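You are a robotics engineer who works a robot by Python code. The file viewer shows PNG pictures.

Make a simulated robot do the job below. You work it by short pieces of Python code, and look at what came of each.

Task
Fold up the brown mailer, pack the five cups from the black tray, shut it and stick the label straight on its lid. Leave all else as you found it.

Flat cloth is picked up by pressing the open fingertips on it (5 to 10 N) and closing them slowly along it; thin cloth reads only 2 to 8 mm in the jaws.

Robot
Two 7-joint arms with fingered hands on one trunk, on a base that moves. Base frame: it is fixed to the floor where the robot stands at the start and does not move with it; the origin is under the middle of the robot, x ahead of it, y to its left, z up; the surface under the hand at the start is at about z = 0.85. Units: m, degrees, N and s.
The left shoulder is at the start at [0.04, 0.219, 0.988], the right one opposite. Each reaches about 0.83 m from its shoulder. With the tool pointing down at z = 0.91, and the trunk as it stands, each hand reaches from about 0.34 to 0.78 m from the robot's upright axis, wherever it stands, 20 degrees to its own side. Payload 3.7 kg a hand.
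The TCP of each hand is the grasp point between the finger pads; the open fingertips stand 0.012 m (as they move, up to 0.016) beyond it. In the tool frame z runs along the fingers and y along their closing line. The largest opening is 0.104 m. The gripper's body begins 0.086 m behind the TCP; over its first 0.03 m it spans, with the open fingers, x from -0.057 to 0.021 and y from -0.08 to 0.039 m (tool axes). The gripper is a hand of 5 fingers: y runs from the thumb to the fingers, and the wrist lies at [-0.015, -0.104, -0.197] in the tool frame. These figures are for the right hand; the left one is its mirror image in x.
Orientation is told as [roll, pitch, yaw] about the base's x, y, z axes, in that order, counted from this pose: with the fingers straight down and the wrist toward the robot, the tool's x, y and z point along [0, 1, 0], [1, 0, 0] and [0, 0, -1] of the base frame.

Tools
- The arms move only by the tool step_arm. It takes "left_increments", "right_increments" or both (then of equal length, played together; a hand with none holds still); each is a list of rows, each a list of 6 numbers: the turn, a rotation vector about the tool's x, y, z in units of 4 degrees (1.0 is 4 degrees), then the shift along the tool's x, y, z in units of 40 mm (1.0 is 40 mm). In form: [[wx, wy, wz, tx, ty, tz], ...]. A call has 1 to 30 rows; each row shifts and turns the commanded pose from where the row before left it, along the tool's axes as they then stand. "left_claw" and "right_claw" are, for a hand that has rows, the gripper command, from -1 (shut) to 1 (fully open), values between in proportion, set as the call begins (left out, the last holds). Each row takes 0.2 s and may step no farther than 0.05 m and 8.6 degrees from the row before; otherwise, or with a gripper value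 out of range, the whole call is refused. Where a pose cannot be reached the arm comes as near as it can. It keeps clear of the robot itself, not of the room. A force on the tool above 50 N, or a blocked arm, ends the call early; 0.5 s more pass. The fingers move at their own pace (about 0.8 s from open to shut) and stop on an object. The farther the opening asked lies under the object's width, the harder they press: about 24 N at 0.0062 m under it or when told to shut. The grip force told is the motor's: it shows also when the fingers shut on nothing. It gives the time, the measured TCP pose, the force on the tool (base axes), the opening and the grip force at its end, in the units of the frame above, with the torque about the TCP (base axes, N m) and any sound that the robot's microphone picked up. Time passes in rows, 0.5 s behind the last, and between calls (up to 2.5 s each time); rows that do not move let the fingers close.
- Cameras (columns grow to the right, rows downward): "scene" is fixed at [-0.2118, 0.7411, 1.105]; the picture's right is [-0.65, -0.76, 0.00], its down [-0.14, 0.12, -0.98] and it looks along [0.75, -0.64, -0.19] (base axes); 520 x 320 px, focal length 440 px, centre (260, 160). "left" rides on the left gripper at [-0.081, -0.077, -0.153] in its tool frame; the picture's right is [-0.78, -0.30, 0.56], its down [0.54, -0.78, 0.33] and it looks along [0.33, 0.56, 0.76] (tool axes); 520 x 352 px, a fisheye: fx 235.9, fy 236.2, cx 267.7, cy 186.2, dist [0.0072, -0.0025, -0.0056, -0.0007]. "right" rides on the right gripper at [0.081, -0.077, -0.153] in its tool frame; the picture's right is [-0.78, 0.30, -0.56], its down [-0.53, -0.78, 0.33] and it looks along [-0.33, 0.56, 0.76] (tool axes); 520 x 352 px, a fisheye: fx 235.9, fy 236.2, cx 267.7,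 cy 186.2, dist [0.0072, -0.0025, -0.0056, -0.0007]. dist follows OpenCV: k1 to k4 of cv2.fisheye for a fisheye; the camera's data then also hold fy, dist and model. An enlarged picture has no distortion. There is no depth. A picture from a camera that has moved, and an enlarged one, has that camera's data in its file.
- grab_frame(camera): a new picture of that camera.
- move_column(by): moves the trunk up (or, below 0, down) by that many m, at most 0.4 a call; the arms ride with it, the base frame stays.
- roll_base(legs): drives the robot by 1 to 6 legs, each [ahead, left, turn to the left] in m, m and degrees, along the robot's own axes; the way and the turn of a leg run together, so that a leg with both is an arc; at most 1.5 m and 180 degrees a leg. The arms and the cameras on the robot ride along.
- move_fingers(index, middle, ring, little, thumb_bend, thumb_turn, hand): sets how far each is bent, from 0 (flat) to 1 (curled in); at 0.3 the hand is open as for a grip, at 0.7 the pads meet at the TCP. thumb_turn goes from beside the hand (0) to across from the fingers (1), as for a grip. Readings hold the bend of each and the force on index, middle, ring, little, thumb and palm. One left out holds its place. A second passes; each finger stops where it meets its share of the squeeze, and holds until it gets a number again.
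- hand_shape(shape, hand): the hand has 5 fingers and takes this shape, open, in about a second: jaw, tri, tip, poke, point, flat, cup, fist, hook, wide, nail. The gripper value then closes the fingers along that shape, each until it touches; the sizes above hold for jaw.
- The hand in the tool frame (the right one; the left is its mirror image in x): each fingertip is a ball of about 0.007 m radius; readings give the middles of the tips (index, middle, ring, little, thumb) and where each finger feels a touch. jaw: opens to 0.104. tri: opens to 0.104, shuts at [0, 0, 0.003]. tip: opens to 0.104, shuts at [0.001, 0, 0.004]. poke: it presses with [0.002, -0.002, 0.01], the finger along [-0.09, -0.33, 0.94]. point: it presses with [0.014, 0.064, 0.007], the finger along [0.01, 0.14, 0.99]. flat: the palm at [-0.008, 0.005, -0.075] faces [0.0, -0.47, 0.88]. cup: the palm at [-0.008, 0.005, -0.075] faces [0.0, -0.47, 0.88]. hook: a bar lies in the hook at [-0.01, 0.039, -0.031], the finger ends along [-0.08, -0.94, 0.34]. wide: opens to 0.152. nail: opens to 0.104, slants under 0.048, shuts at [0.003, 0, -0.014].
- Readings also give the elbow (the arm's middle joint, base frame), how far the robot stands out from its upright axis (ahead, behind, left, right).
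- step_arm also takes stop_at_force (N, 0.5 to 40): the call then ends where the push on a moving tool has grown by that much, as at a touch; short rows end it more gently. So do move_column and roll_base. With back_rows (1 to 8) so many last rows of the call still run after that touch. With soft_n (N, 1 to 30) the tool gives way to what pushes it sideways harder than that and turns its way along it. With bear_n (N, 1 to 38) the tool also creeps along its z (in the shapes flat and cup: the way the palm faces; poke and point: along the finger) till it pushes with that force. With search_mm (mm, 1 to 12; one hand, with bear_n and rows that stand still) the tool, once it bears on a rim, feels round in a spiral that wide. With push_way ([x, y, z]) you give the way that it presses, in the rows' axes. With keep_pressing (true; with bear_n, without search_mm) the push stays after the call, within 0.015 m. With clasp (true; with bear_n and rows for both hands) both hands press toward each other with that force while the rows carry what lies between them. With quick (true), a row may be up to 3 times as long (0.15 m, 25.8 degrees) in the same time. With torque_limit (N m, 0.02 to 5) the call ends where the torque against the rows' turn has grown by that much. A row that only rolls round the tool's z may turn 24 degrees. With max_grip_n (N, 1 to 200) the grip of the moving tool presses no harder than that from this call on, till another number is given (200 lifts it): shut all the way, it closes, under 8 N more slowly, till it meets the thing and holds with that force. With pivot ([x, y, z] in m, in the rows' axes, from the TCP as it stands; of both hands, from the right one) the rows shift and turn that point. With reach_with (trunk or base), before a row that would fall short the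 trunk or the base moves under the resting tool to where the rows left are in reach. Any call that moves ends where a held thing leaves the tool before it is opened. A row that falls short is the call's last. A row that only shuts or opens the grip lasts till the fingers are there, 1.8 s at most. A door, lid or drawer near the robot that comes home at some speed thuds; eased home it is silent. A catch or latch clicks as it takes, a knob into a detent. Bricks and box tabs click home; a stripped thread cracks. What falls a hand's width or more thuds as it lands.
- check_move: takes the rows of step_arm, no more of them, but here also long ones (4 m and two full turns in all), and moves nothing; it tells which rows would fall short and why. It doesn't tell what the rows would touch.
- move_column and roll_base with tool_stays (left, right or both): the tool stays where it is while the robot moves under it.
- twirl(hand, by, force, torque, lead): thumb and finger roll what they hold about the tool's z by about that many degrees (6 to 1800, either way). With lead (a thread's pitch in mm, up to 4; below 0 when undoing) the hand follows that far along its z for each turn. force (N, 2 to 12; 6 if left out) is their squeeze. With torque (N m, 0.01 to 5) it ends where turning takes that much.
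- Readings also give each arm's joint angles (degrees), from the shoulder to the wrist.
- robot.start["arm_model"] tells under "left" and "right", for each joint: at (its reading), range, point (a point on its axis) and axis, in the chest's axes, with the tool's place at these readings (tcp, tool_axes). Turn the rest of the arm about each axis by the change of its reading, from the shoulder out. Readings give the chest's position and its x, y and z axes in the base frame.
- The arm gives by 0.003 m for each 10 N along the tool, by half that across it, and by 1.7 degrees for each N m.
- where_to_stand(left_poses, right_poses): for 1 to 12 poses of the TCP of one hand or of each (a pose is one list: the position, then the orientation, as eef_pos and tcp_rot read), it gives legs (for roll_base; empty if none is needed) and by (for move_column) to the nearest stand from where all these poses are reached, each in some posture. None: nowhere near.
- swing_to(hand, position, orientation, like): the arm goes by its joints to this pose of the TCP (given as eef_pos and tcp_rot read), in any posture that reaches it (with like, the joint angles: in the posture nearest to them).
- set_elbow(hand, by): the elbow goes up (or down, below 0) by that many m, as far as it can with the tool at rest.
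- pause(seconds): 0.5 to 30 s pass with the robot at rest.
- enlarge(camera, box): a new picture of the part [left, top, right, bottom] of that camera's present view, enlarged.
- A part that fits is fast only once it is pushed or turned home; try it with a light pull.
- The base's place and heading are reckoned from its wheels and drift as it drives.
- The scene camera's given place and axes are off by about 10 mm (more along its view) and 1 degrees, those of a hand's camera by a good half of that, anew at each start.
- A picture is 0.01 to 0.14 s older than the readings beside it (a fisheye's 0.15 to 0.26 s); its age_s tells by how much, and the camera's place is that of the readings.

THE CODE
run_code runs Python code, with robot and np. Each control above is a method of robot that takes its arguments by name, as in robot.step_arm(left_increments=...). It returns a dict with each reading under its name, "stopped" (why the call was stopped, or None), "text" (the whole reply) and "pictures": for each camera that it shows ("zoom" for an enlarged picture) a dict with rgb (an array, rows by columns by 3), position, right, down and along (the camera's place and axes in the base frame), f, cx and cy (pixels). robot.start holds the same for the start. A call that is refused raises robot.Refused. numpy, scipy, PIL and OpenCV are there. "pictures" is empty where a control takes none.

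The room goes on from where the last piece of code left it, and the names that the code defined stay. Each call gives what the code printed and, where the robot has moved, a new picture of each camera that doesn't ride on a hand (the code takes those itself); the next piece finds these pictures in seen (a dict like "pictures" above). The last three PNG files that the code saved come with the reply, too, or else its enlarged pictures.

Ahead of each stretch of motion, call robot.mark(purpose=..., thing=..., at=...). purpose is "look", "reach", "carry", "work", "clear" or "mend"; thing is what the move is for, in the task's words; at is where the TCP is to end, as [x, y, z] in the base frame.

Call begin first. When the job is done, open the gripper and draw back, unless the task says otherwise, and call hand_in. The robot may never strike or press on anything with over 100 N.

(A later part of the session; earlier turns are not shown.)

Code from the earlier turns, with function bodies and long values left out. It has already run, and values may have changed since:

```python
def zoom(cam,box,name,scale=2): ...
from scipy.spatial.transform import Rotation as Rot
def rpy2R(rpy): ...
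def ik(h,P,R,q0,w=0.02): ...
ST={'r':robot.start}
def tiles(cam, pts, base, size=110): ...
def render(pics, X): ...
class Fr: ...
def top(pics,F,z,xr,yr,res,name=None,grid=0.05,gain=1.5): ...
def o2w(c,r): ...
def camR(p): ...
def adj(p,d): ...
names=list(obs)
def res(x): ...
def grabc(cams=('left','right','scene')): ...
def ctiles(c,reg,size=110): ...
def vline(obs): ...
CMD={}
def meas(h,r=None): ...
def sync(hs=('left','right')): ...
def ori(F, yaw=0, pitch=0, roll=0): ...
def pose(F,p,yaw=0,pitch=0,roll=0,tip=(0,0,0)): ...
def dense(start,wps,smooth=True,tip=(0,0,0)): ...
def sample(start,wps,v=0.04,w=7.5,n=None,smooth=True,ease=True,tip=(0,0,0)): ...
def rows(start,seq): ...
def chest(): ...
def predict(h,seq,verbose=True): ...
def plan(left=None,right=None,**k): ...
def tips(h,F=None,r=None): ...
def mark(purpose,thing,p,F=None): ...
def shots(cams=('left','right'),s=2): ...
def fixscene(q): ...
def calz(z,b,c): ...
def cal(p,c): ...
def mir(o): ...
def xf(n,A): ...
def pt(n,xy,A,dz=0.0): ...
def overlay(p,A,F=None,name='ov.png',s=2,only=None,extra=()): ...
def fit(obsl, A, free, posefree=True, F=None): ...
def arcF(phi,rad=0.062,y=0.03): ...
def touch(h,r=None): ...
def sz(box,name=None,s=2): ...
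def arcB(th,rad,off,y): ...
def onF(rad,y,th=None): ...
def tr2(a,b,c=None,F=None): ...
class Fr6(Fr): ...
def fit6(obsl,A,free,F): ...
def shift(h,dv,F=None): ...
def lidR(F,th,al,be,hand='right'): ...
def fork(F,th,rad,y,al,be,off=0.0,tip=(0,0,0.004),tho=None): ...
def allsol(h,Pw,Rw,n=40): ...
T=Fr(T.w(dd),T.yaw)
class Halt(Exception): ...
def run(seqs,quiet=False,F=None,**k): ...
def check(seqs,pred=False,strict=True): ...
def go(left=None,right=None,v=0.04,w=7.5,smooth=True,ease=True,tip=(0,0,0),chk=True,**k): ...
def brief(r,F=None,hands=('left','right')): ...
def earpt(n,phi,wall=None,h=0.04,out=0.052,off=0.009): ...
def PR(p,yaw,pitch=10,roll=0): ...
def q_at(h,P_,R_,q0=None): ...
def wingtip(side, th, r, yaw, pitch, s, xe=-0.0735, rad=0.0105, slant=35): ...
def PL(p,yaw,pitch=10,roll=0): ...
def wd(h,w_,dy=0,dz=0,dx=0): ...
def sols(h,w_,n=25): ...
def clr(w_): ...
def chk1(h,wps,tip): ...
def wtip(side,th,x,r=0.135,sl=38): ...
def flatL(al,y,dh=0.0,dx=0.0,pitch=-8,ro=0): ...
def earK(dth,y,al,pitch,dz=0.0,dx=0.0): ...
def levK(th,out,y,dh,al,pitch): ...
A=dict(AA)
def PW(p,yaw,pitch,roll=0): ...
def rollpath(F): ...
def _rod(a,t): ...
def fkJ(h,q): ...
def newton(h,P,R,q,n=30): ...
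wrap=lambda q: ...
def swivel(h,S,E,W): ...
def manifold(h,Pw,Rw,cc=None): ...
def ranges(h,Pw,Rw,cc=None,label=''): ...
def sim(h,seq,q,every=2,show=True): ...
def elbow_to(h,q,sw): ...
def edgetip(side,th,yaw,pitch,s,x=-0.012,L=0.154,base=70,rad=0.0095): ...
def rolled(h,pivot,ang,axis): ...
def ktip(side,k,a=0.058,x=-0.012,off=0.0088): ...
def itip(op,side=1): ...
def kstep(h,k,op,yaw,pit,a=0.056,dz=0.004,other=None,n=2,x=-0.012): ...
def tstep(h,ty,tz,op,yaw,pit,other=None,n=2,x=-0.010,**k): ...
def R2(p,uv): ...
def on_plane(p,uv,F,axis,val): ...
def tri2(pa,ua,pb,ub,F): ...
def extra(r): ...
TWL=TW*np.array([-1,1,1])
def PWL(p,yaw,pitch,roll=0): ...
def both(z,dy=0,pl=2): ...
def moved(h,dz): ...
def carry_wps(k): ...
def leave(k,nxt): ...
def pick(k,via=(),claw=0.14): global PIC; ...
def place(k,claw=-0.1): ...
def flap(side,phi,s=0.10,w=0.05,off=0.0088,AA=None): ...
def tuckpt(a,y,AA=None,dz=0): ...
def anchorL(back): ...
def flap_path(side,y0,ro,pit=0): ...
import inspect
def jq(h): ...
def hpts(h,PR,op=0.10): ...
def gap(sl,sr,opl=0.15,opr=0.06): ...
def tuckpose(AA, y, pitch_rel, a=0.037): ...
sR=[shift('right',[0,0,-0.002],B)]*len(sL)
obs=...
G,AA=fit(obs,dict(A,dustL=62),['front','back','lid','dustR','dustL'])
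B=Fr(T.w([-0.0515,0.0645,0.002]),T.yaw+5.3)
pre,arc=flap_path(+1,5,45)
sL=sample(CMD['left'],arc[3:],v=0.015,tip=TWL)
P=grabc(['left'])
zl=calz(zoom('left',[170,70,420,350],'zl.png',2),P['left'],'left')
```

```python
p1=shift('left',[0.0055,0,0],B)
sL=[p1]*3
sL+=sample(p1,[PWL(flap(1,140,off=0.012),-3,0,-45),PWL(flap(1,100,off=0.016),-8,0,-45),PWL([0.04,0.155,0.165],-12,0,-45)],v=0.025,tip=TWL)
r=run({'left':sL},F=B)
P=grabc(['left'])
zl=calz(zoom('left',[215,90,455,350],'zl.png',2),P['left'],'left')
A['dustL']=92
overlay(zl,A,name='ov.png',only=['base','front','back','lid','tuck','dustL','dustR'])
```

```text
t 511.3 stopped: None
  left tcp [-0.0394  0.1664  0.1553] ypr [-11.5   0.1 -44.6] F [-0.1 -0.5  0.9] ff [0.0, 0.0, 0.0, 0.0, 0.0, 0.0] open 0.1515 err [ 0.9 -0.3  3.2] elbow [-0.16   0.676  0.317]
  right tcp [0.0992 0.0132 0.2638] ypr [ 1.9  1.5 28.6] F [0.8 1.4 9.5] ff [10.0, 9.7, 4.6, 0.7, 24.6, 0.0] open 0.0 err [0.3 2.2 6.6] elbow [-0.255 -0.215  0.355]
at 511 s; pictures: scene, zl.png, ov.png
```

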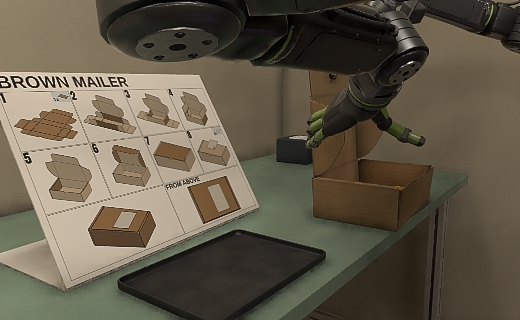

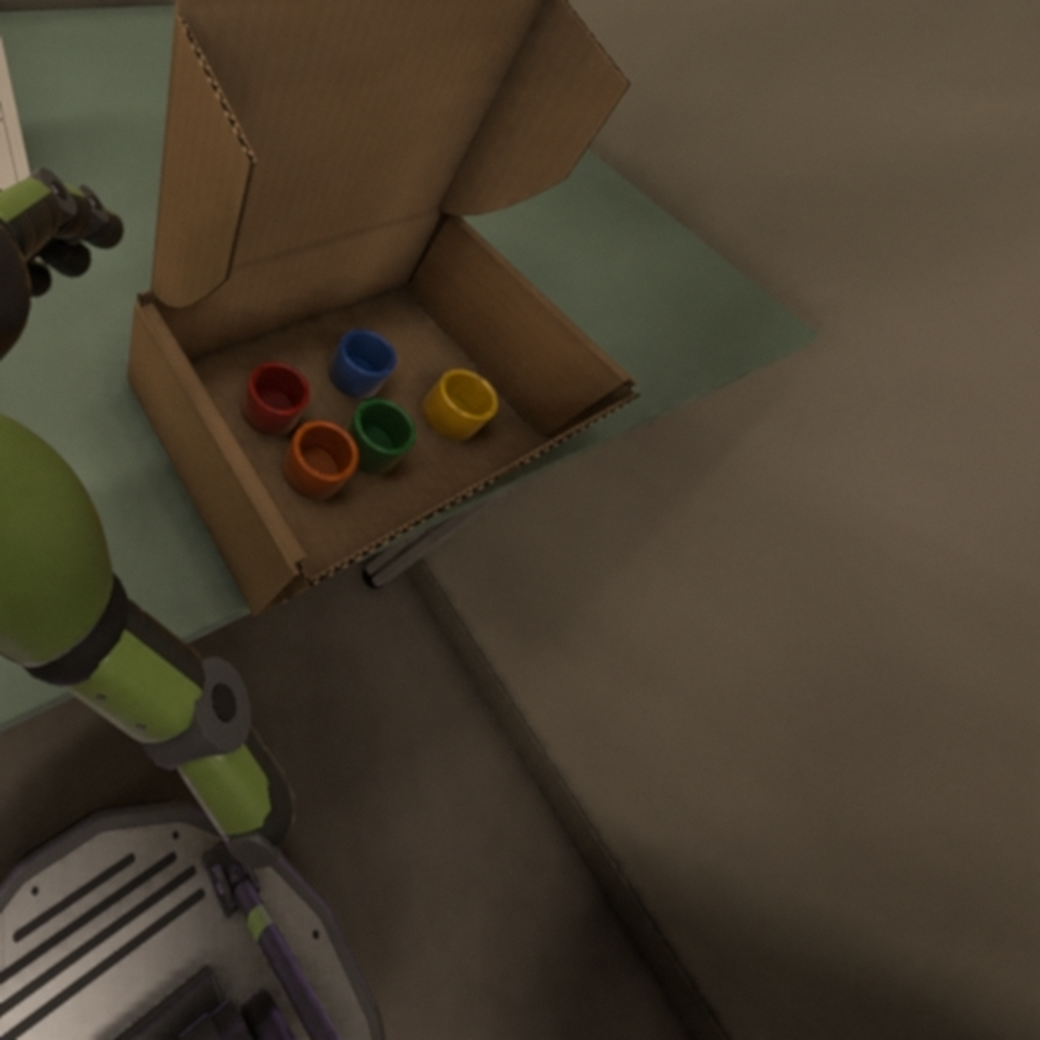

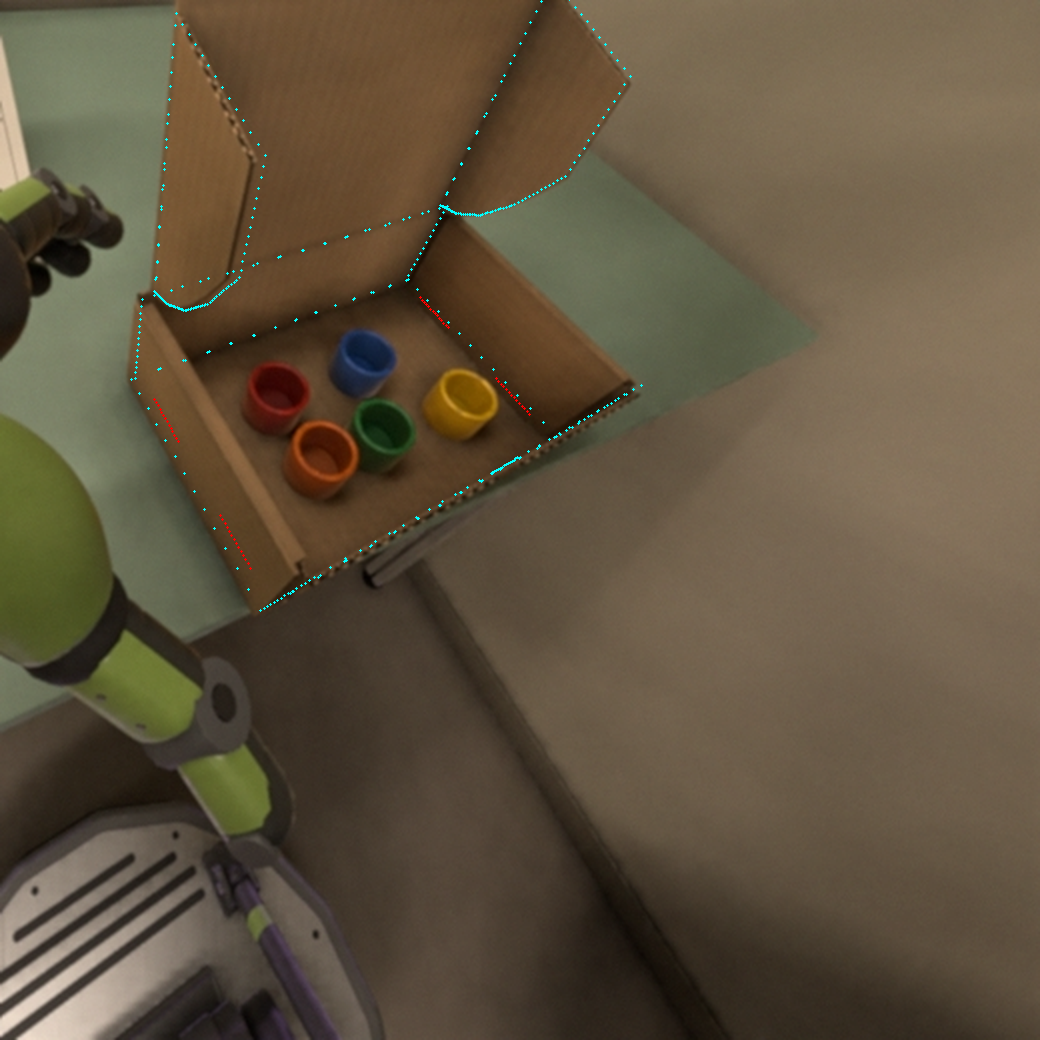

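```python
obs=[(zl,(639,395),'front',(-0.151,-0.1187),0),(zl,(313,584),'front',(-0.151,0.1187),0),(zl,(180,18),'lid',(0.295,0.111),0),(zl,(628,84),'dustR',(0.273,-0.1755),0),(zl,(568,177),'dustR',(0.217,-0.1755),0),
(zl,(408,284),'base',(0.0757,-0.1126),0.0016),(zl,(128,374),'base',(0.0785,0.1228),-0.0016),(zl,(253,160),'dustL',(0.273,0.1755),0),(zl,(229,277),'dustL',(0.217,0.1755),0),(zl,(441,213),'lid',(0.1505,-0.110),0.0016),(zl,(255,614),'base',(-0.0785,0.1228),-0.0016)]
G,AA=fit(obs,A,['front','back','lid','dustR','dustL'])
print(G.l(meas('right')[0]),tuckpt(0.037,0.012,AA),tuckpt(0,0.012,AA))
R0=CMD['right'][1]; P0=CMD['right'][0]
Cm=B.l(meas('right')[0])+np.array([-0.002,0,0]); aa=0.036
Cc=Cm-aa*np.array([np.sin(np.radians(4)),0,np.cos(np.radians(4))]); print('crease',Cc)
def foldpose(tau,h,dz=0.0):
    Qt=Rot.from_rotvec(np.array([0,-1,0])*np.radians(tau)).as_matrix()
    Qh=Rot.from_rotvec(np.array([0,-1,0])*np.radians(h)).as_matrix()
    p=Cc+Qt@(Cm-Cc)+Qh@np.array([0.002,0,0])+np.array([0,0,-0.0062+dz])
    return B.w(p),B.R@Qh@B.R.T@R0
print(B.l(P0),B.l(foldpose(0,0)[0]))
FT=[(0,0),(2,7),(6,14),(12,21),(20,28),(29,34),(38,40),(47,45),(56,50),(65,55),(74,60),(83,65),(92,70),(101,75),(108,79)]
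sT=[foldpose(*x) for x in FT[1:]]
q=sim('right',sT,jq('right'),every=2)
print(robot.check_move(right_increments=rows(CMD['right'],sT))['text'][:300])
```

```text
origin in T [-0.0522  0.0649  0.002 ] yaw in T 4.18 {'front': 83.0, 'back': 87.2, 'lid': -1.0, 'dustR': 95.1, 'dustL': 88.4} res [3.7 1.2 1.9 1.7 2.1 1.9 1.9 0.7 0.8 1.7 0.9]
[0.0996 0.0147 0.2638] [0.0927 0.012  0.2636] [0.0909 0.012  0.2267]
crease [0.0947 0.0132 0.2279]
[0.0988 0.0111 0.2572] [0.0992 0.0132 0.2576]
0 [ 73.  75. -62. 117.  84. -53.  48.] elb [-0.276 -0.221  0.355] wr [-0.06  -0.033  0.418] sw -79  
2 [ 67.  83. -63. 126.  68. -36.  54.] elb [-0.316 -0.234  0.361] wr [-0.101 -0.036  0.385] sw -85  
4 [ 59.  89. -66. 132.  32. -21.  80.] elb [-0.348 -0.241  0.37 ] wr [-0.135 -0.04   0.346] sw -92  
6 [ 55.  92. -73. 135. -28. -21. 128.] elb [-0.361 -0.242  0.375] wr [-0.158 -0.042  0.305] sw -99  
8 [ 52.  91. -80. 134. -63. -31. 152.] elb [-0.359 -0.242  0.37 ] wr [-0.172 -0.043  0.263] sw -104  
10 [ 47.  88. -84. 130. -82. -44. 159.] elb [-0.347 -0.24   0.355] wr [-0.177 -0.043  0.219] sw -108  
12 [ 44.  82. -87. 124. -95. -56. 162.] elb [-0.329 -0.234  0.332] wr [-0.172 -0.043  0.174] sw -110  
13 [ 43.  80. -88. 121. -99. -61. 162.] elb [-0.322 -0.231  0.321] wr [-0.168 -0.043  0.157] sw -111  
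every row is in reach
right fingertips at the last pose, as now bent (base frame): [[0.348, 0.043, 1.073], [0.36, 0.032, 1.07], [0.366, 0.019, 1.069], [0.368, -0.001, 1.071], [0.348, 0.039, 1.061]]
at 511 s; pictures: scene
```

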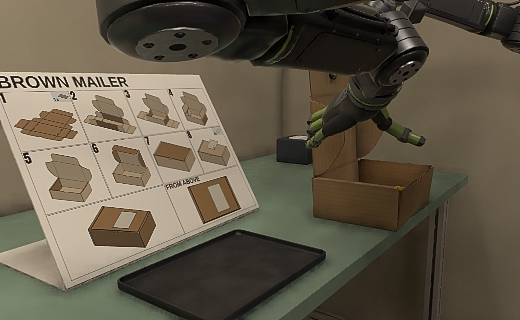

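```python
mark('work','tuck flap of the mailer',B.l(sT[-1][0]))
r=run({'right':sT[:7]},F=B)
print(tips('right'),touch('right'))
P=shots(['left'])
overlay(P['left'],dict(A,tuck=47),name='left.png',only=['base','front','back','lid','tuck','dustL','dustR'])
sz([280,40,450,230],'sz.png')
```

```text
t 513.4 stopped: None
  left tcp [-0.042   0.167   0.1555] ypr [-11.5   0.1 -44.6] F [-0.9  0.6 -0.5] ff [0.0, 0.0, 0.0, 0.0, 0.0, 0.0] open 0.1515 err [-1.8  0.3  3.4] elbow [-0.16   0.676  0.317]
  right tcp [0.0701 0.012  0.2564] ypr [  2.9 -43.2  26. ] F [-1.6 -3.6 14. ] ff [14.2, 13.6, 2.3, 3.9, 30.2, 0.0] open 0.0 err [-1.5 -1.3  7. ] elbow [-0.365 -0.244  0.376]
[[ 0.0735  0.0193  0.2605]
 [ 0.08    0.014   0.254 ]
 [ 0.0923 -0.002   0.2493]
 [ 0.1023 -0.0191  0.2467]
 [ 0.0667  0.0131  0.253 ]] [[0.0709, 0.0163, 0.2613], [0.0769, 0.0111, 0.2526], [0.088, -0.0042, 0.2466], [0.0983, -0.0215, 0.2454], [0.0708, 0.0142, 0.2552]]
at 513 s; pictures: scene, left.png, sz.png
```

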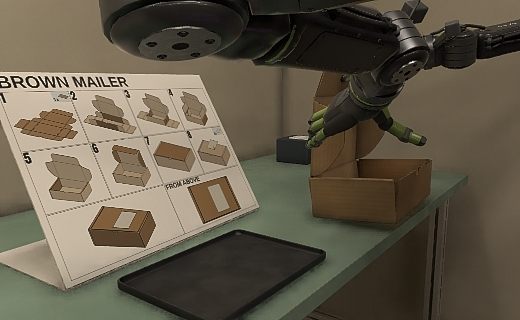

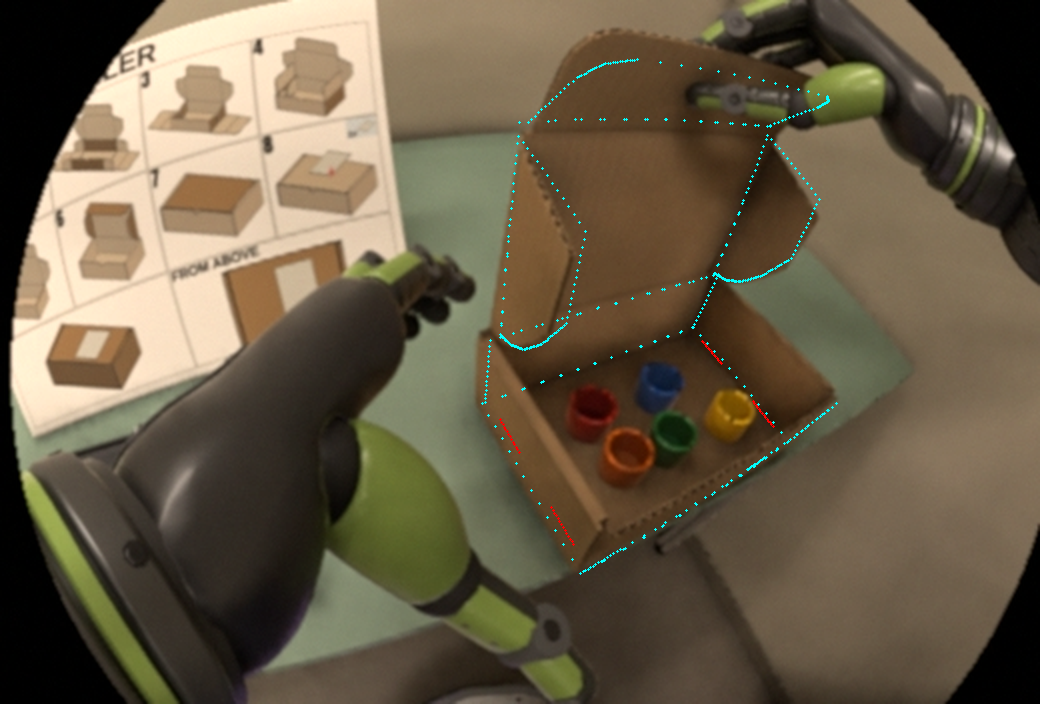

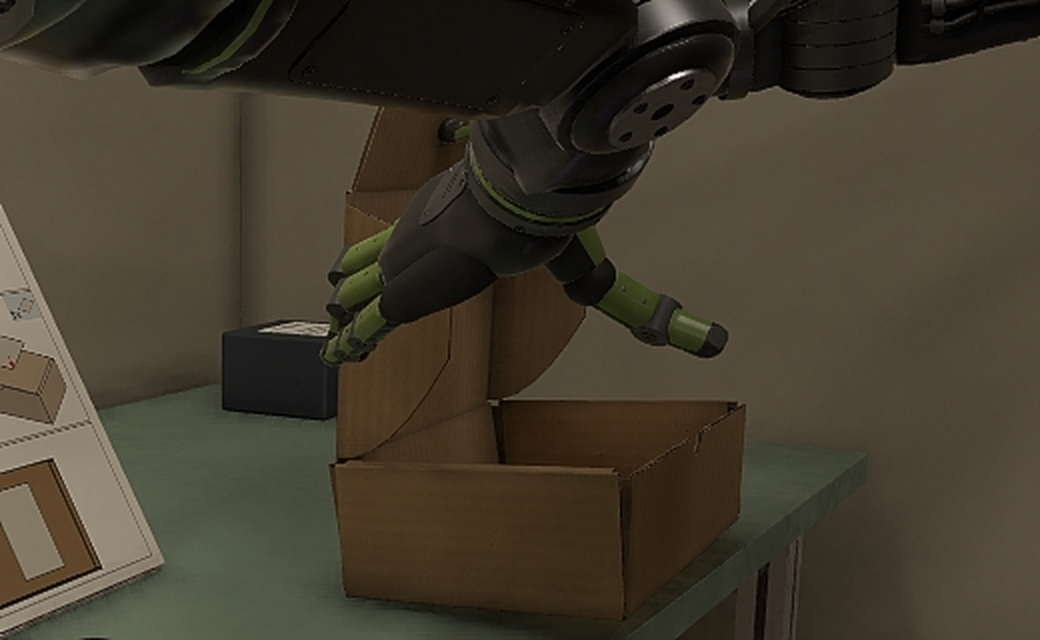

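```python
P=grabc(['left'])
zl=calz(zoom('left',[235,5,425,160],'zl.png',2),P['left'],'left')
zl2=calz(zoom('left',[230,120,425,300],'zl2.png',2),P['left'],'left')
print(ST['r']['right_bend'],ST['r']['right_ft_torque'], B.R.T@np.array(ST['r']['right_ft_torque']))
```

```text
[0.69, 0.7, 0.72, 0.72, 0.7, 1.0] [-0.23, 0.02, 0.3] [-0.2145  0.0854  0.3   ]
at 513 s; pictures: zl.png, zl2.png
```

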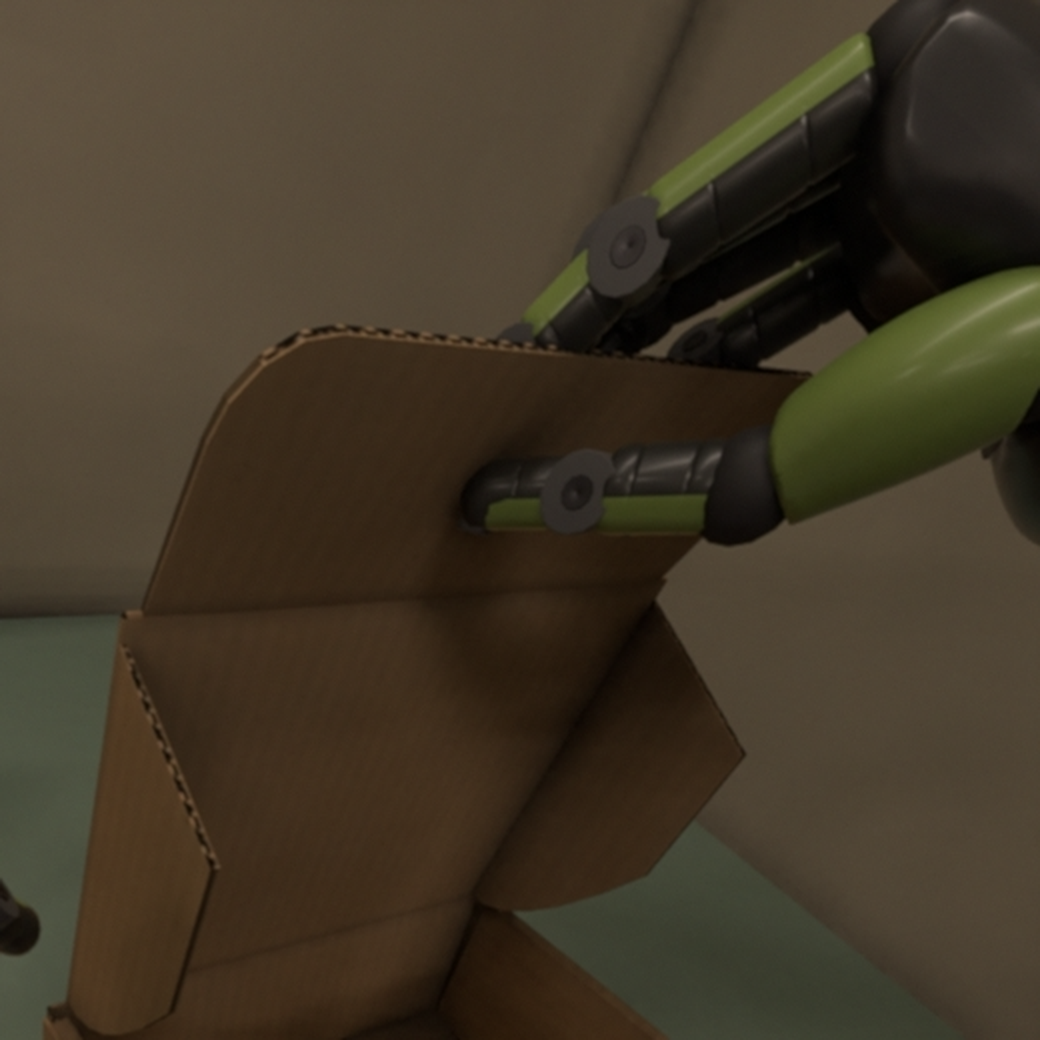

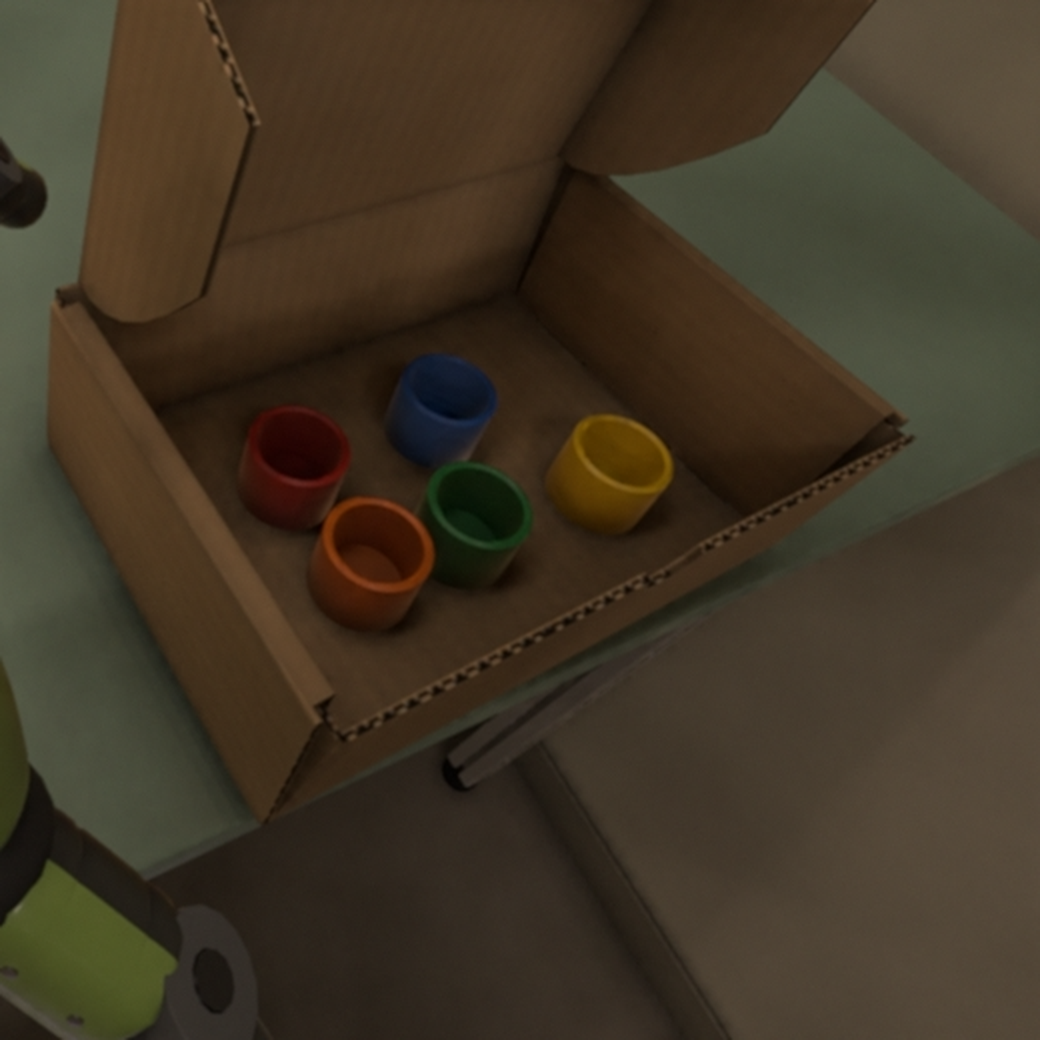

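```python
obs=[(zl2,(913,438),'front',(-0.151,-0.1187),0),(zl2,(340,738),'front',(-0.151,0.1187),0),(zl2,(518,289),'base',(0.0757,-0.1126),0.0016),(zl2,(49,440),'base',(0.0785,0.1228),-0.0016),(zl2,(263,823),'base',(-0.0785,0.1228),-0.0016),(zl2,(563,157),'lid',(0.1505,-0.110),0.0016),(zl2,(58,292),'back',(0.1505,0.1187),0),
(zl,(125,614),'lid',(0.3025,0.111),0),(zl,(665,578),'lid',(0.3025,-0.111),0),(zl,(744,754),'dustR',(0.273,-0.1755),0),(zl,(650,872),'dustR',(0.217,-0.1755),0),(zl,(215,866),'dustL',(0.273,0.1755),0),(zl,(174,1010),'dustL',(0.217,0.1755),0),(zl,(325,330),'tuck',(0.3705,0.087),0),(zl,(222,408),'tuck',(0.352,0.106),0)]
G,AA=fit(obs,dict(A,tuck=25),['front','back','lid','dustR','dustL','tuck'])
G6,AA6=fit6(obs,AA,['front','back','lid','dustR','dustL','tuck'],G)
print(tuckpt(0,0.012,AA),tuckpt(0.033,0.012,AA),G.l(meas('right')[0]))
overlay(zl,AA,F=G,name='ov.png',only=['base','front','back','lid','tuck','dustL','dustR'])
```

```text
origin in T [-0.0535  0.0658  0.002 ] yaw in T 4.14 {'front': 90.7, 'back': 79.3, 'lid': 13.3, 'dustR': 93.4, 'dustL': 87.4, 'tuck': 18.9} res [5.6 2.2 1.7 1.7 4.  2.3 2.7 1.8 4.4 2.5 1.5 0.5 0.6 3.8 0.2]
origin in T [-0.0525  0.0658  0.0041] ypr in T [3.7 3.8 0. ] {'front': 85.4, 'back': 84.0, 'lid': 11.6, 'dustR': 91.3, 'dustL': 88.6, 'tuck': 18.8} res [0.3 0.6 1.9 1.5 0.9 1.3 1.9 0.1 1.9 1.6 1.3 0.4 0.3 1.1 2.5]
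[0.0841 0.012  0.2257] [0.072  0.012  0.2564] [0.0718 0.012  0.2564]
at 513 s; pictures: ov.png
```

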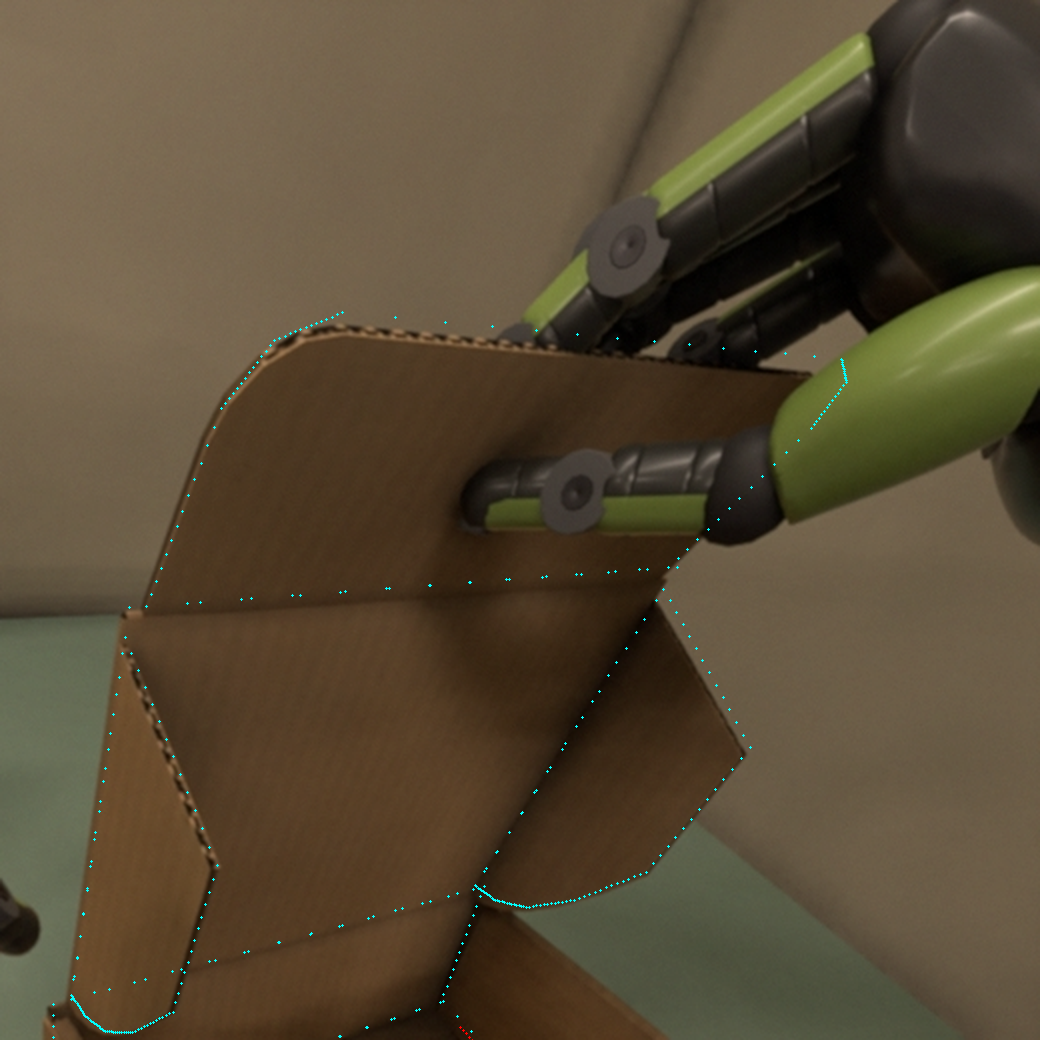

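```python
B=Fr(T.w([-0.0525,0.0655,0.002]),T.yaw+4.0)
Cm=B.l(meas('right')[0]); Cc=B.l(G.w(tuckpt(0,0.012,AA))); Cc[1]=Cm[1]; print(Cm,Cc,B.l(CMD['right'][0]))
aa=np.linalg.norm(Cm-Cc); t0=np.degrees(np.arctan2(Cc[0]-Cm[0],Cm[2]-Cc[2])); print(aa,t0)
R0=CMD['right'][1]; ey=B.l(CMD['right'][0])[1]
def foldpose2(tau,h,dz):
    Qh=Rot.from_rotvec(np.array([0,-1,0])*np.radians(h-45)).as_matrix()
    p=Cc+aa*np.array([-np.sin(np.radians(tau)),0,np.cos(np.radians(tau))])+[0.001,0,dz]; p[1]=ey
    return B.w(p),B.R@Qh@B.R.T@R0
FT=[(30,49,-.007),(39,53,-.0068),(48,57,-.0064),(57,61,-.006),(66,64,-.0055),(75,67,-.005),(84,70,-.005),(93,73,-.0047),(102,76,-.0045),(111,79,-.0045)]
sT=[foldpose2(*x) for x in FT]
r=run({'right':sT[:6]},F=B)
print(tips('right'),touch('right'),B.R.T@np.array(r['right_ft_torque']))
P=shots(['left'])
A.update(front=85,back=85,lid=6,dustR=92,dustL=88,tuck=73)
overlay(P['left'],A,name='left.png',only=['base','front','back','lid','tuck','dustL','dustR'])
sz([280,40,450,230],'sz.png')
```

```text
[0.0707 0.0125 0.2564] [0.083  0.0125 0.2257] [0.0721 0.0138 0.2494]
0.033103980221820255 21.848032189565117
t 515.1 stopped: None
  left tcp [-0.0438  0.1655  0.1538] ypr [-10.2   0.1 -44.6] F [0.2 0.4 0.3] ff [0.1, 0.0, 0.1, 0.1, 0.1, 0.1] open 0.1515 err [-0.8  0.9  1.7] elbow [-0.16   0.676  0.317]
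  right tcp [0.0508 0.0159 0.2357] ypr [  7.2 -65.7  22.2] F [-1.   1.2  9.1] ff [8.1, 11.0, 4.0, 5.6, 20.3, 0.1] open 0.0 err [-1.2  2.1  6.5] elbow [-0.347 -0.241  0.356]
[[ 0.0456  0.0225  0.2407]
 [ 0.063   0.0132  0.2456]
 [ 0.0719  0.0021  0.2484]
 [ 0.0819 -0.0161  0.249 ]
 [ 0.0571  0.0178  0.2318]] [[0.047, 0.022, 0.2365], [0.065, 0.0134, 0.2418], [0.0739, 0.0027, 0.2455], [0.0843, -0.0151, 0.2452], [0.055, 0.0166, 0.2348]] [-0.3215 -0.1498  0.11  ]
at 515 s; pictures: scene, left.png, sz.png
```

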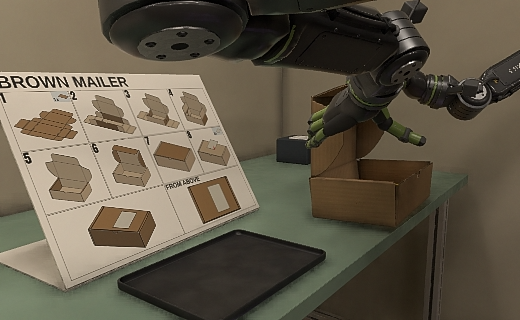

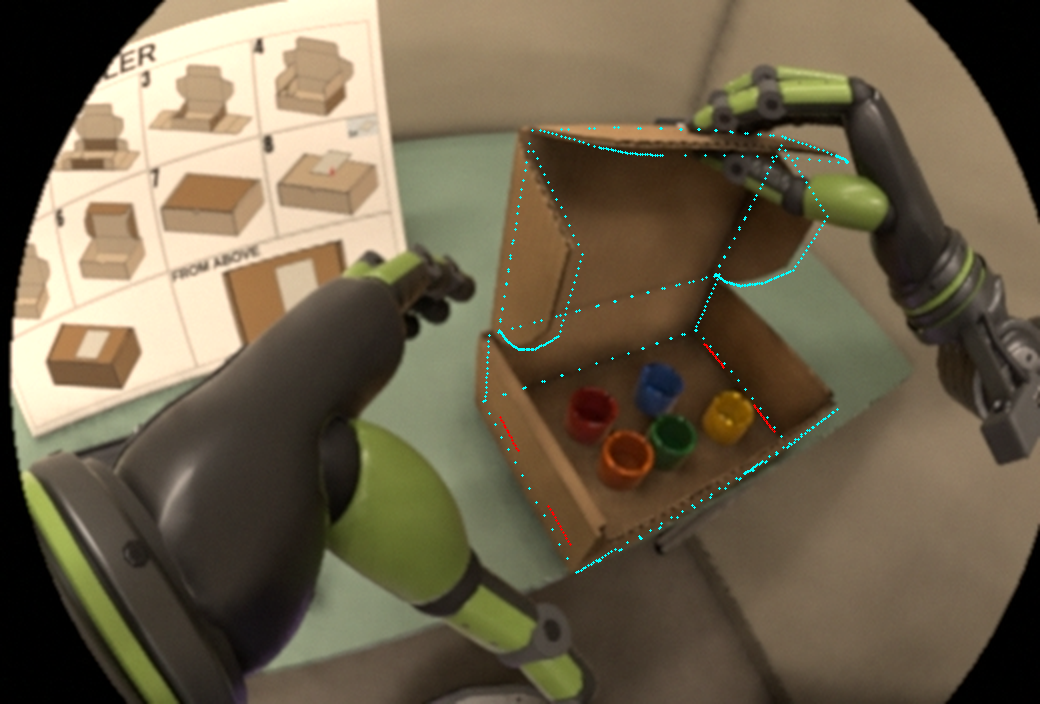

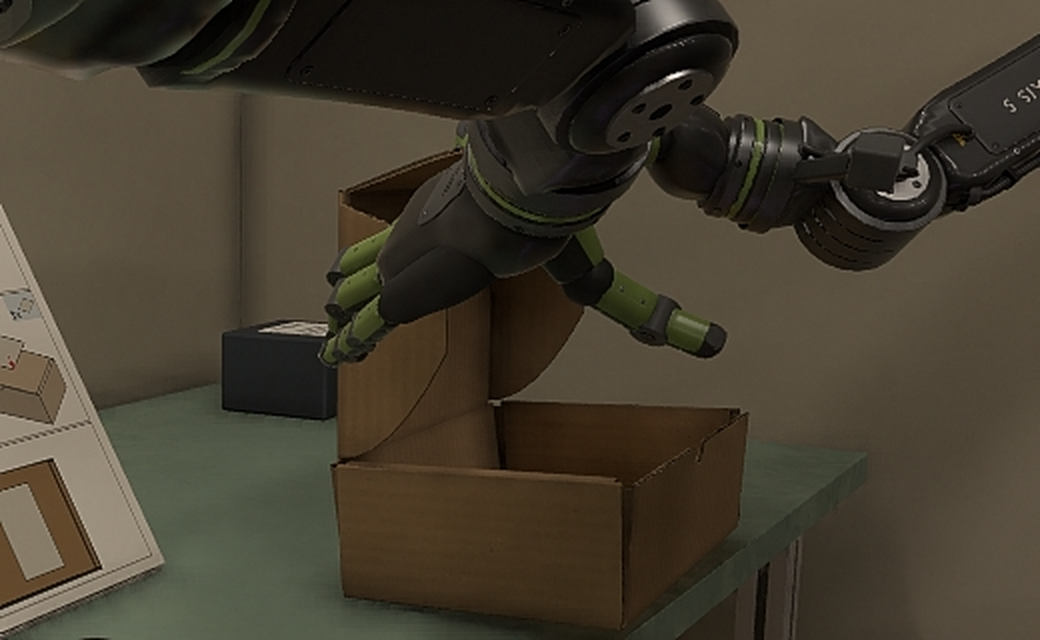

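```python
Cc=Cc+np.array([0.001,0,0])
FT=[(85,70,-.0058),(95,73,-.0058),(104,76,-.0058),(113,79,-.0058),(119,81,-.0058)]
sT=[foldpose2(*x) for x in FT]
r=run({'right':sT},F=B)
print(tips('right'),touch('right'),B.R.T@np.array(r['right_ft_torque']),r['right_joint angles'])
P=grabc(['left'])
zl=calz(zoom('left',[225,40,445,300],'zl.png',2),P['left'],'left')
sz([280,40,450,230],'sz.png')
```

```text
t 516.6 stopped: None
  left tcp [-0.0443  0.1654  0.1539] ypr [-10.1   0.  -44.6] F [0.8 0.1 0.1] ff [0.0, 0.1, 0.1, 0.0, 0.0, 0.0] open 0.1515 err [-1.2  0.7  1.8] elbow [-0.16   0.677  0.315]
  right tcp [0.0548 0.016  0.2151] ypr [ 16.2 -80.7  12.3] F [ 0.6 -0.8 16.7] ff [13.2, 14.4, 7.5, 3.9, 22.3, 0.0] open 0.0 err [-1.3  2.2 11.3] elbow [-0.32  -0.228  0.312]
[[ 0.0488  0.0221  0.2172]
 [ 0.0588  0.0162  0.2276]
 [ 0.0697  0.0019  0.2367]
 [ 0.077  -0.0154  0.2378]
 [ 0.0603  0.0186  0.2125]] [[0.0505, 0.0228, 0.2153], [0.0624, 0.0176, 0.2261], [0.0738, 0.0033, 0.2342], [0.0814, -0.0146, 0.2357], [0.0568, 0.0163, 0.2145]] [-0.1964 -0.4852 -0.05  ] [39.9, 78.6, -86.4, 120.2, -101.5, -64.6, 159.5]
at 517 s; pictures: scene, zl.png, sz.png
```

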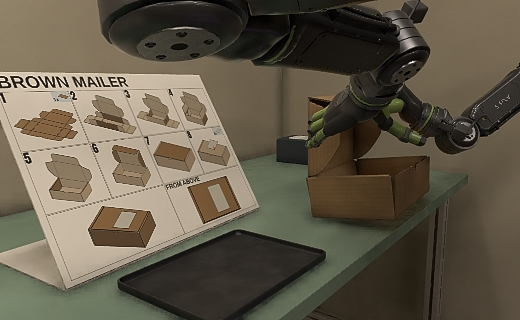

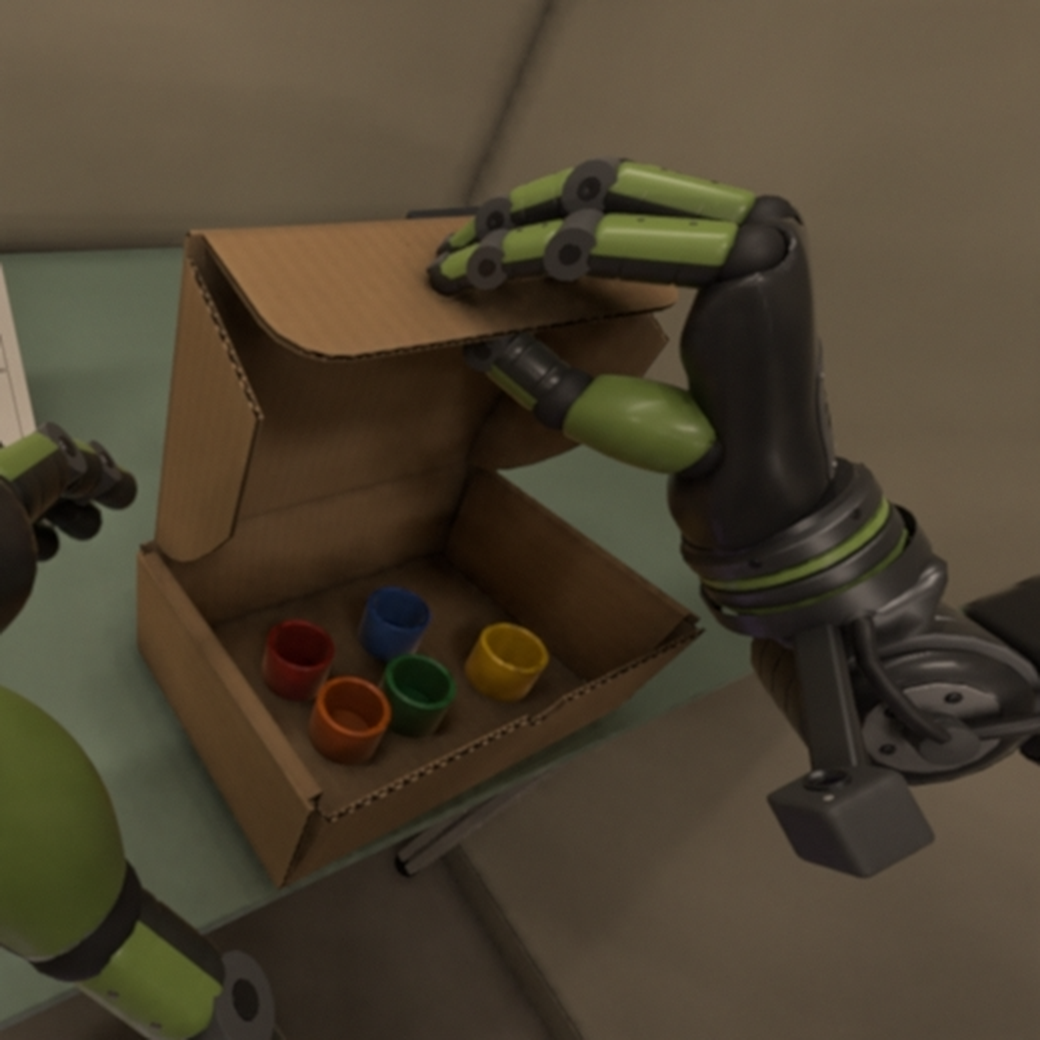

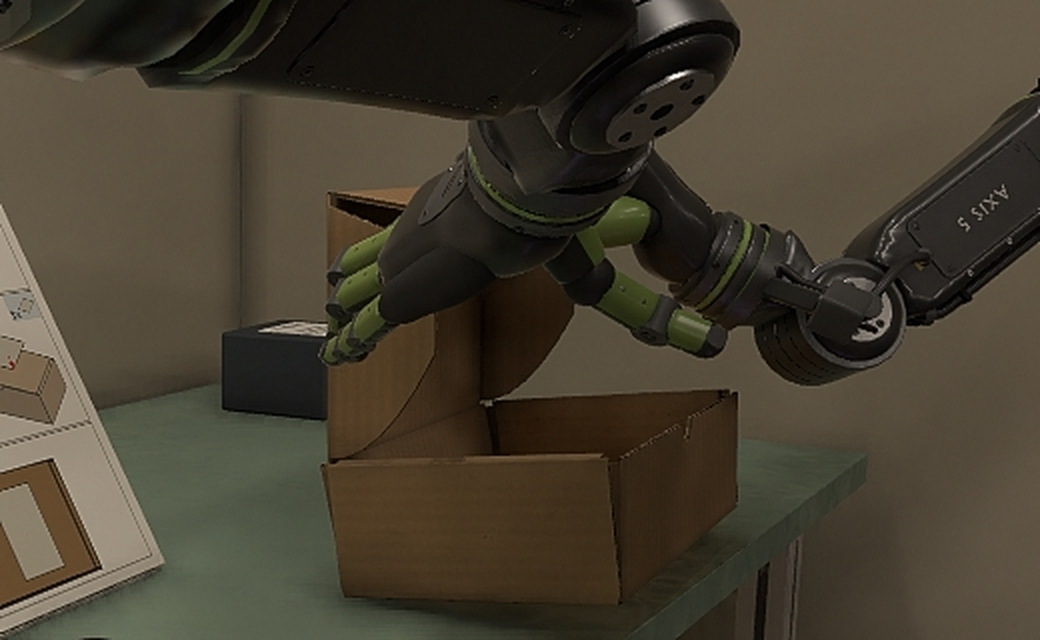

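```python
obs=[(zl,(703,630),'front',(-0.151,-0.1187),0),(zl,(326,819),'front',(-0.151,0.1187),0),(zl,(441,555),'base',(0.0757,-0.1126),0.0016),(zl,(137,642),'base',(0.0785,0.1228),-0.0016),(zl,(281,887),'base',(-0.0785,0.1228),-0.0016),(zl,(142,547),'back',(0.1505,0.1187),0),
(zl,(189,235),'lid',(0.3025,0.111),0),(zl,(667,339),'dustR',(0.273,-0.1755),0),(zl,(260,416),'dustL',(0.273,0.1755),0),(zl,(233,534),'dustL',(0.217,0.1755),0),(zl,(335,357),'tuck',(0.3705,0.087),0),(zl,(268,330),'tuck',(0.352,0.106),0)]
G6,AA6=fit6(obs,dict(A,tuck=100),['front','back','lid','dustR','dustL','tuck'],B)
print(B.l(G6.w(tuckpt(0,0,AA6))))
def hp(p,h,roll=28,yaw=0):
    R0_=pose(B,[0,0,0],yaw,0,roll)[1]; Q=Rot.from_rotvec(B.R@np.array([0,-1,0])*np.radians(h)).as_matrix(); return B.w(p),Q@R0_
print(np.degrees(Rot.from_matrix(hp([0,0,0],80)[1].T@CMD['right'][1]).magnitude()), B.l(CMD['right'][0]))
s1=sample(CMD['right'],[hp([0.036,0.014,0.212],79)],n=3)
s2=sample(s1[-1],[hp([0.010,0.004,0.230],70),hp([-0.014,0.0,0.260],55,25),hp([0.015,0.02,0.303],28,18),hp([0.075,0.045,0.295],0,10)],v=0.03,w=6.5)
print(len(s2)); q=sim('right',s1+s2,jq('right'),every=2)
TH=np.array([0,-0.0355,0.005])
for p_ in s2: print(np.round(B.l(p_[0]+p_[1]@TH),3),end=' ')
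```

```text
origin in T [-0.0512  0.0667  0.0081] ypr in T [3.4 8.1 0.3] {'front': 83.9, 'back': 85.2, 'lid': 11.4, 'dustR': 91.3, 'dustL': 89.1, 'tuck': 100.1} res [0.9 1.  2.3 3.9 2.3 1.6 0.2 0.3 0.7 0.1 1.8 1.3]
[ 0.098  -0.0012  0.2205]
56.884838897187905 [0.0561 0.0138 0.2038]
14
0 [  41.   72.  -87.  104. -121.  -77.  175.] elb [-0.298 -0.216  0.288] wr [-0.128 -0.068  0.099] sw -112 BAD [7] 
1 [  43.   64.  -87.   87. -135.  -92.  184.] elb [-0.266 -0.194  0.261] wr [-0.071 -0.082  0.073] sw -108 BAD [7] 
2 [  47.   54.  -85.   71. -145. -109.  189.] elb [-0.229 -0.161  0.24 ] wr [-0.008 -0.083  0.063] sw -103 BAD [7] 
3 [  47.   58.  -86.   77. -143. -106.  190.] elb [-0.243 -0.176  0.25 ] wr [-0.028 -0.089  0.07 ] sw -105 BAD [7] 
4 [  46.   65.  -87.   86. -140. -101.  191.] elb [-0.266 -0.197  0.269] wr [-0.06  -0.097  0.085] sw -108 BAD [7] 
5 [  45.   71.  -88.   95. -138.  -96.  192.] elb [-0.288 -0.214  0.291] wr [-0.092 -0.102  0.103] sw -111 BAD [7] 
6 [  45.   77.  -88.  102. -135.  -91.  193.] elb [-0.309 -0.226  0.311] wr [-0.118 -0.106  0.123] sw -114 BAD [7] 
7 [  46.   82.  -88.  108. -132.  -84.  195.] elb [-0.326 -0.233  0.329] wr [-0.135 -0.107  0.145] sw -115 BAD [7] 
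8 [  47.   86.  -88.  114. -129.  -77.  197.] elb [-0.34  -0.238  0.346] wr [-0.146 -0.105  0.171] sw -114 BAD [7] 
9 [  49.   89.  -86.  118. -125.  -68.  200.] elb [-0.353 -0.241  0.359] wr [-0.153 -0.101  0.197] sw -113 BAD [7] 
10 [  50.   92.  -85.  122. -121.  -60.  202.] elb [-0.363 -0.243  0.369] wr [-0.157 -0.095  0.221] sw -111 BAD [7] 
11 [  52.   93.  -83.  125. -118.  -52.  204.] elb [-0.369 -0.243  0.376] wr [-0.159 -0.089  0.241] sw -109 BAD [7] 
12 [  53.   94.  -81.  127. -115.  -43.  207.] elb [-0.372 -0.243  0.379] wr [-0.156 -0.084  0.26 ] sw -106 BAD [7] 
13 [  55.   94.  -78.  128. -113.  -33.  210.] elb [-0.371 -0.243  0.379] wr [-0.149 -0.078  0.28 ] sw -103 BAD [7] 
14 [  57.   92.  -75.  128. -111.  -23.  213.] elb [-0.364 -0.243  0.376] wr [-0.139 -0.072  0.298] sw -100 BAD [7] 
15 [  60.   90.  -73.  127. -111.  -13.  218.] elb [-0.352 -0.241  0.37 ] wr [-0.125 -0.064  0.315] sw -96 BAD [7] 
16 [  61.   88.  -72.  126. -113.   -8.  222.] elb [-0.345 -0.24   0.367] wr [-0.117 -0.06   0.322] sw -94 BAD [7] 
[0.045 0.017 0.19 ] [0.026 0.012 0.201] [0.01  0.009 0.212] [-0.003  0.007  0.223] [-0.006  0.007  0.233] [-0.005  0.009  0.245] [-0.001  0.014  0.257] [0.004 0.019 0.265] [0.009 0.024 0.268] [0.016 0.028 0.269] [0.024 0.033 0.269] [0.035 0.037 0.269] [0.047 0.042 0.268] [0.053 0.044 0.267]
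at 517 s; pictures: none, as the robot has not moved
```

```python
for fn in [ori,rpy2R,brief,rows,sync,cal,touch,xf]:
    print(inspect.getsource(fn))
import types
mine={'R0','P0','aa','ey','t0','Cm','Cc','sT','p1','q','s1','s2','TH','hp','FT','obs','G','AA','tp','RP','sL','sR','sA','gap','jq','hpts','pre','arc','zl','zr','P','t','r','sq','Lw','q1','q2','q3','qr','G2','AA2','obsl','fn','p_','t_','h_','Rpre','qL','zl2','G6','AA6','mine'}
for n,f in list(globals().items()):
    if isinstance(f,types.FunctionType):
        def names(co):
            s=set(co.co_names)
            for c in co.co_consts:
                if isinstance(c,types.CodeType): s|=names(c)
            return s
        u=names(f.__code__)&mine
        if u: print(n,u)
```

```text
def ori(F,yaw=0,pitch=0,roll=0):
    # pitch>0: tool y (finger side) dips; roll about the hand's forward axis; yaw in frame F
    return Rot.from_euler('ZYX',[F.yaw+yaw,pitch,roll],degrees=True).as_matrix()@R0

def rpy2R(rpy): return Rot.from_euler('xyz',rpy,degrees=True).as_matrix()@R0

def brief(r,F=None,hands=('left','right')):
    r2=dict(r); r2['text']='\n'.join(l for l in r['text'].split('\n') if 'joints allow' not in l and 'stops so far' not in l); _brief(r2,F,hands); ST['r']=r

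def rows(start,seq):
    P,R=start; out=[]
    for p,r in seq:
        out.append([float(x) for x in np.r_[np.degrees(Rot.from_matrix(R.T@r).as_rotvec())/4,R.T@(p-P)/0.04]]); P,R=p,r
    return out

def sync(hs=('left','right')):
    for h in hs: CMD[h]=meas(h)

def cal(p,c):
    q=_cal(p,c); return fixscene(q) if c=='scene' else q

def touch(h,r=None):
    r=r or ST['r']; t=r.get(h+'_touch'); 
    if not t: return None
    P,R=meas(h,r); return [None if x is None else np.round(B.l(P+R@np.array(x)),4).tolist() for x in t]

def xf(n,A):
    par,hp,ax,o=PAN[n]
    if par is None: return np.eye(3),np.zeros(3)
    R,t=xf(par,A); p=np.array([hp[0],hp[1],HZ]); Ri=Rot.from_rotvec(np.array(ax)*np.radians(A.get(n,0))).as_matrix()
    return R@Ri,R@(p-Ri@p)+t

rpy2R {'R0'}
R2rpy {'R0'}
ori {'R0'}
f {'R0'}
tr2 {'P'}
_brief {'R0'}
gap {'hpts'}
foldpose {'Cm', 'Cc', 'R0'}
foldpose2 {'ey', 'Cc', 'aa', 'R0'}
at 517 s; pictures: none, as the robot has not moved
```

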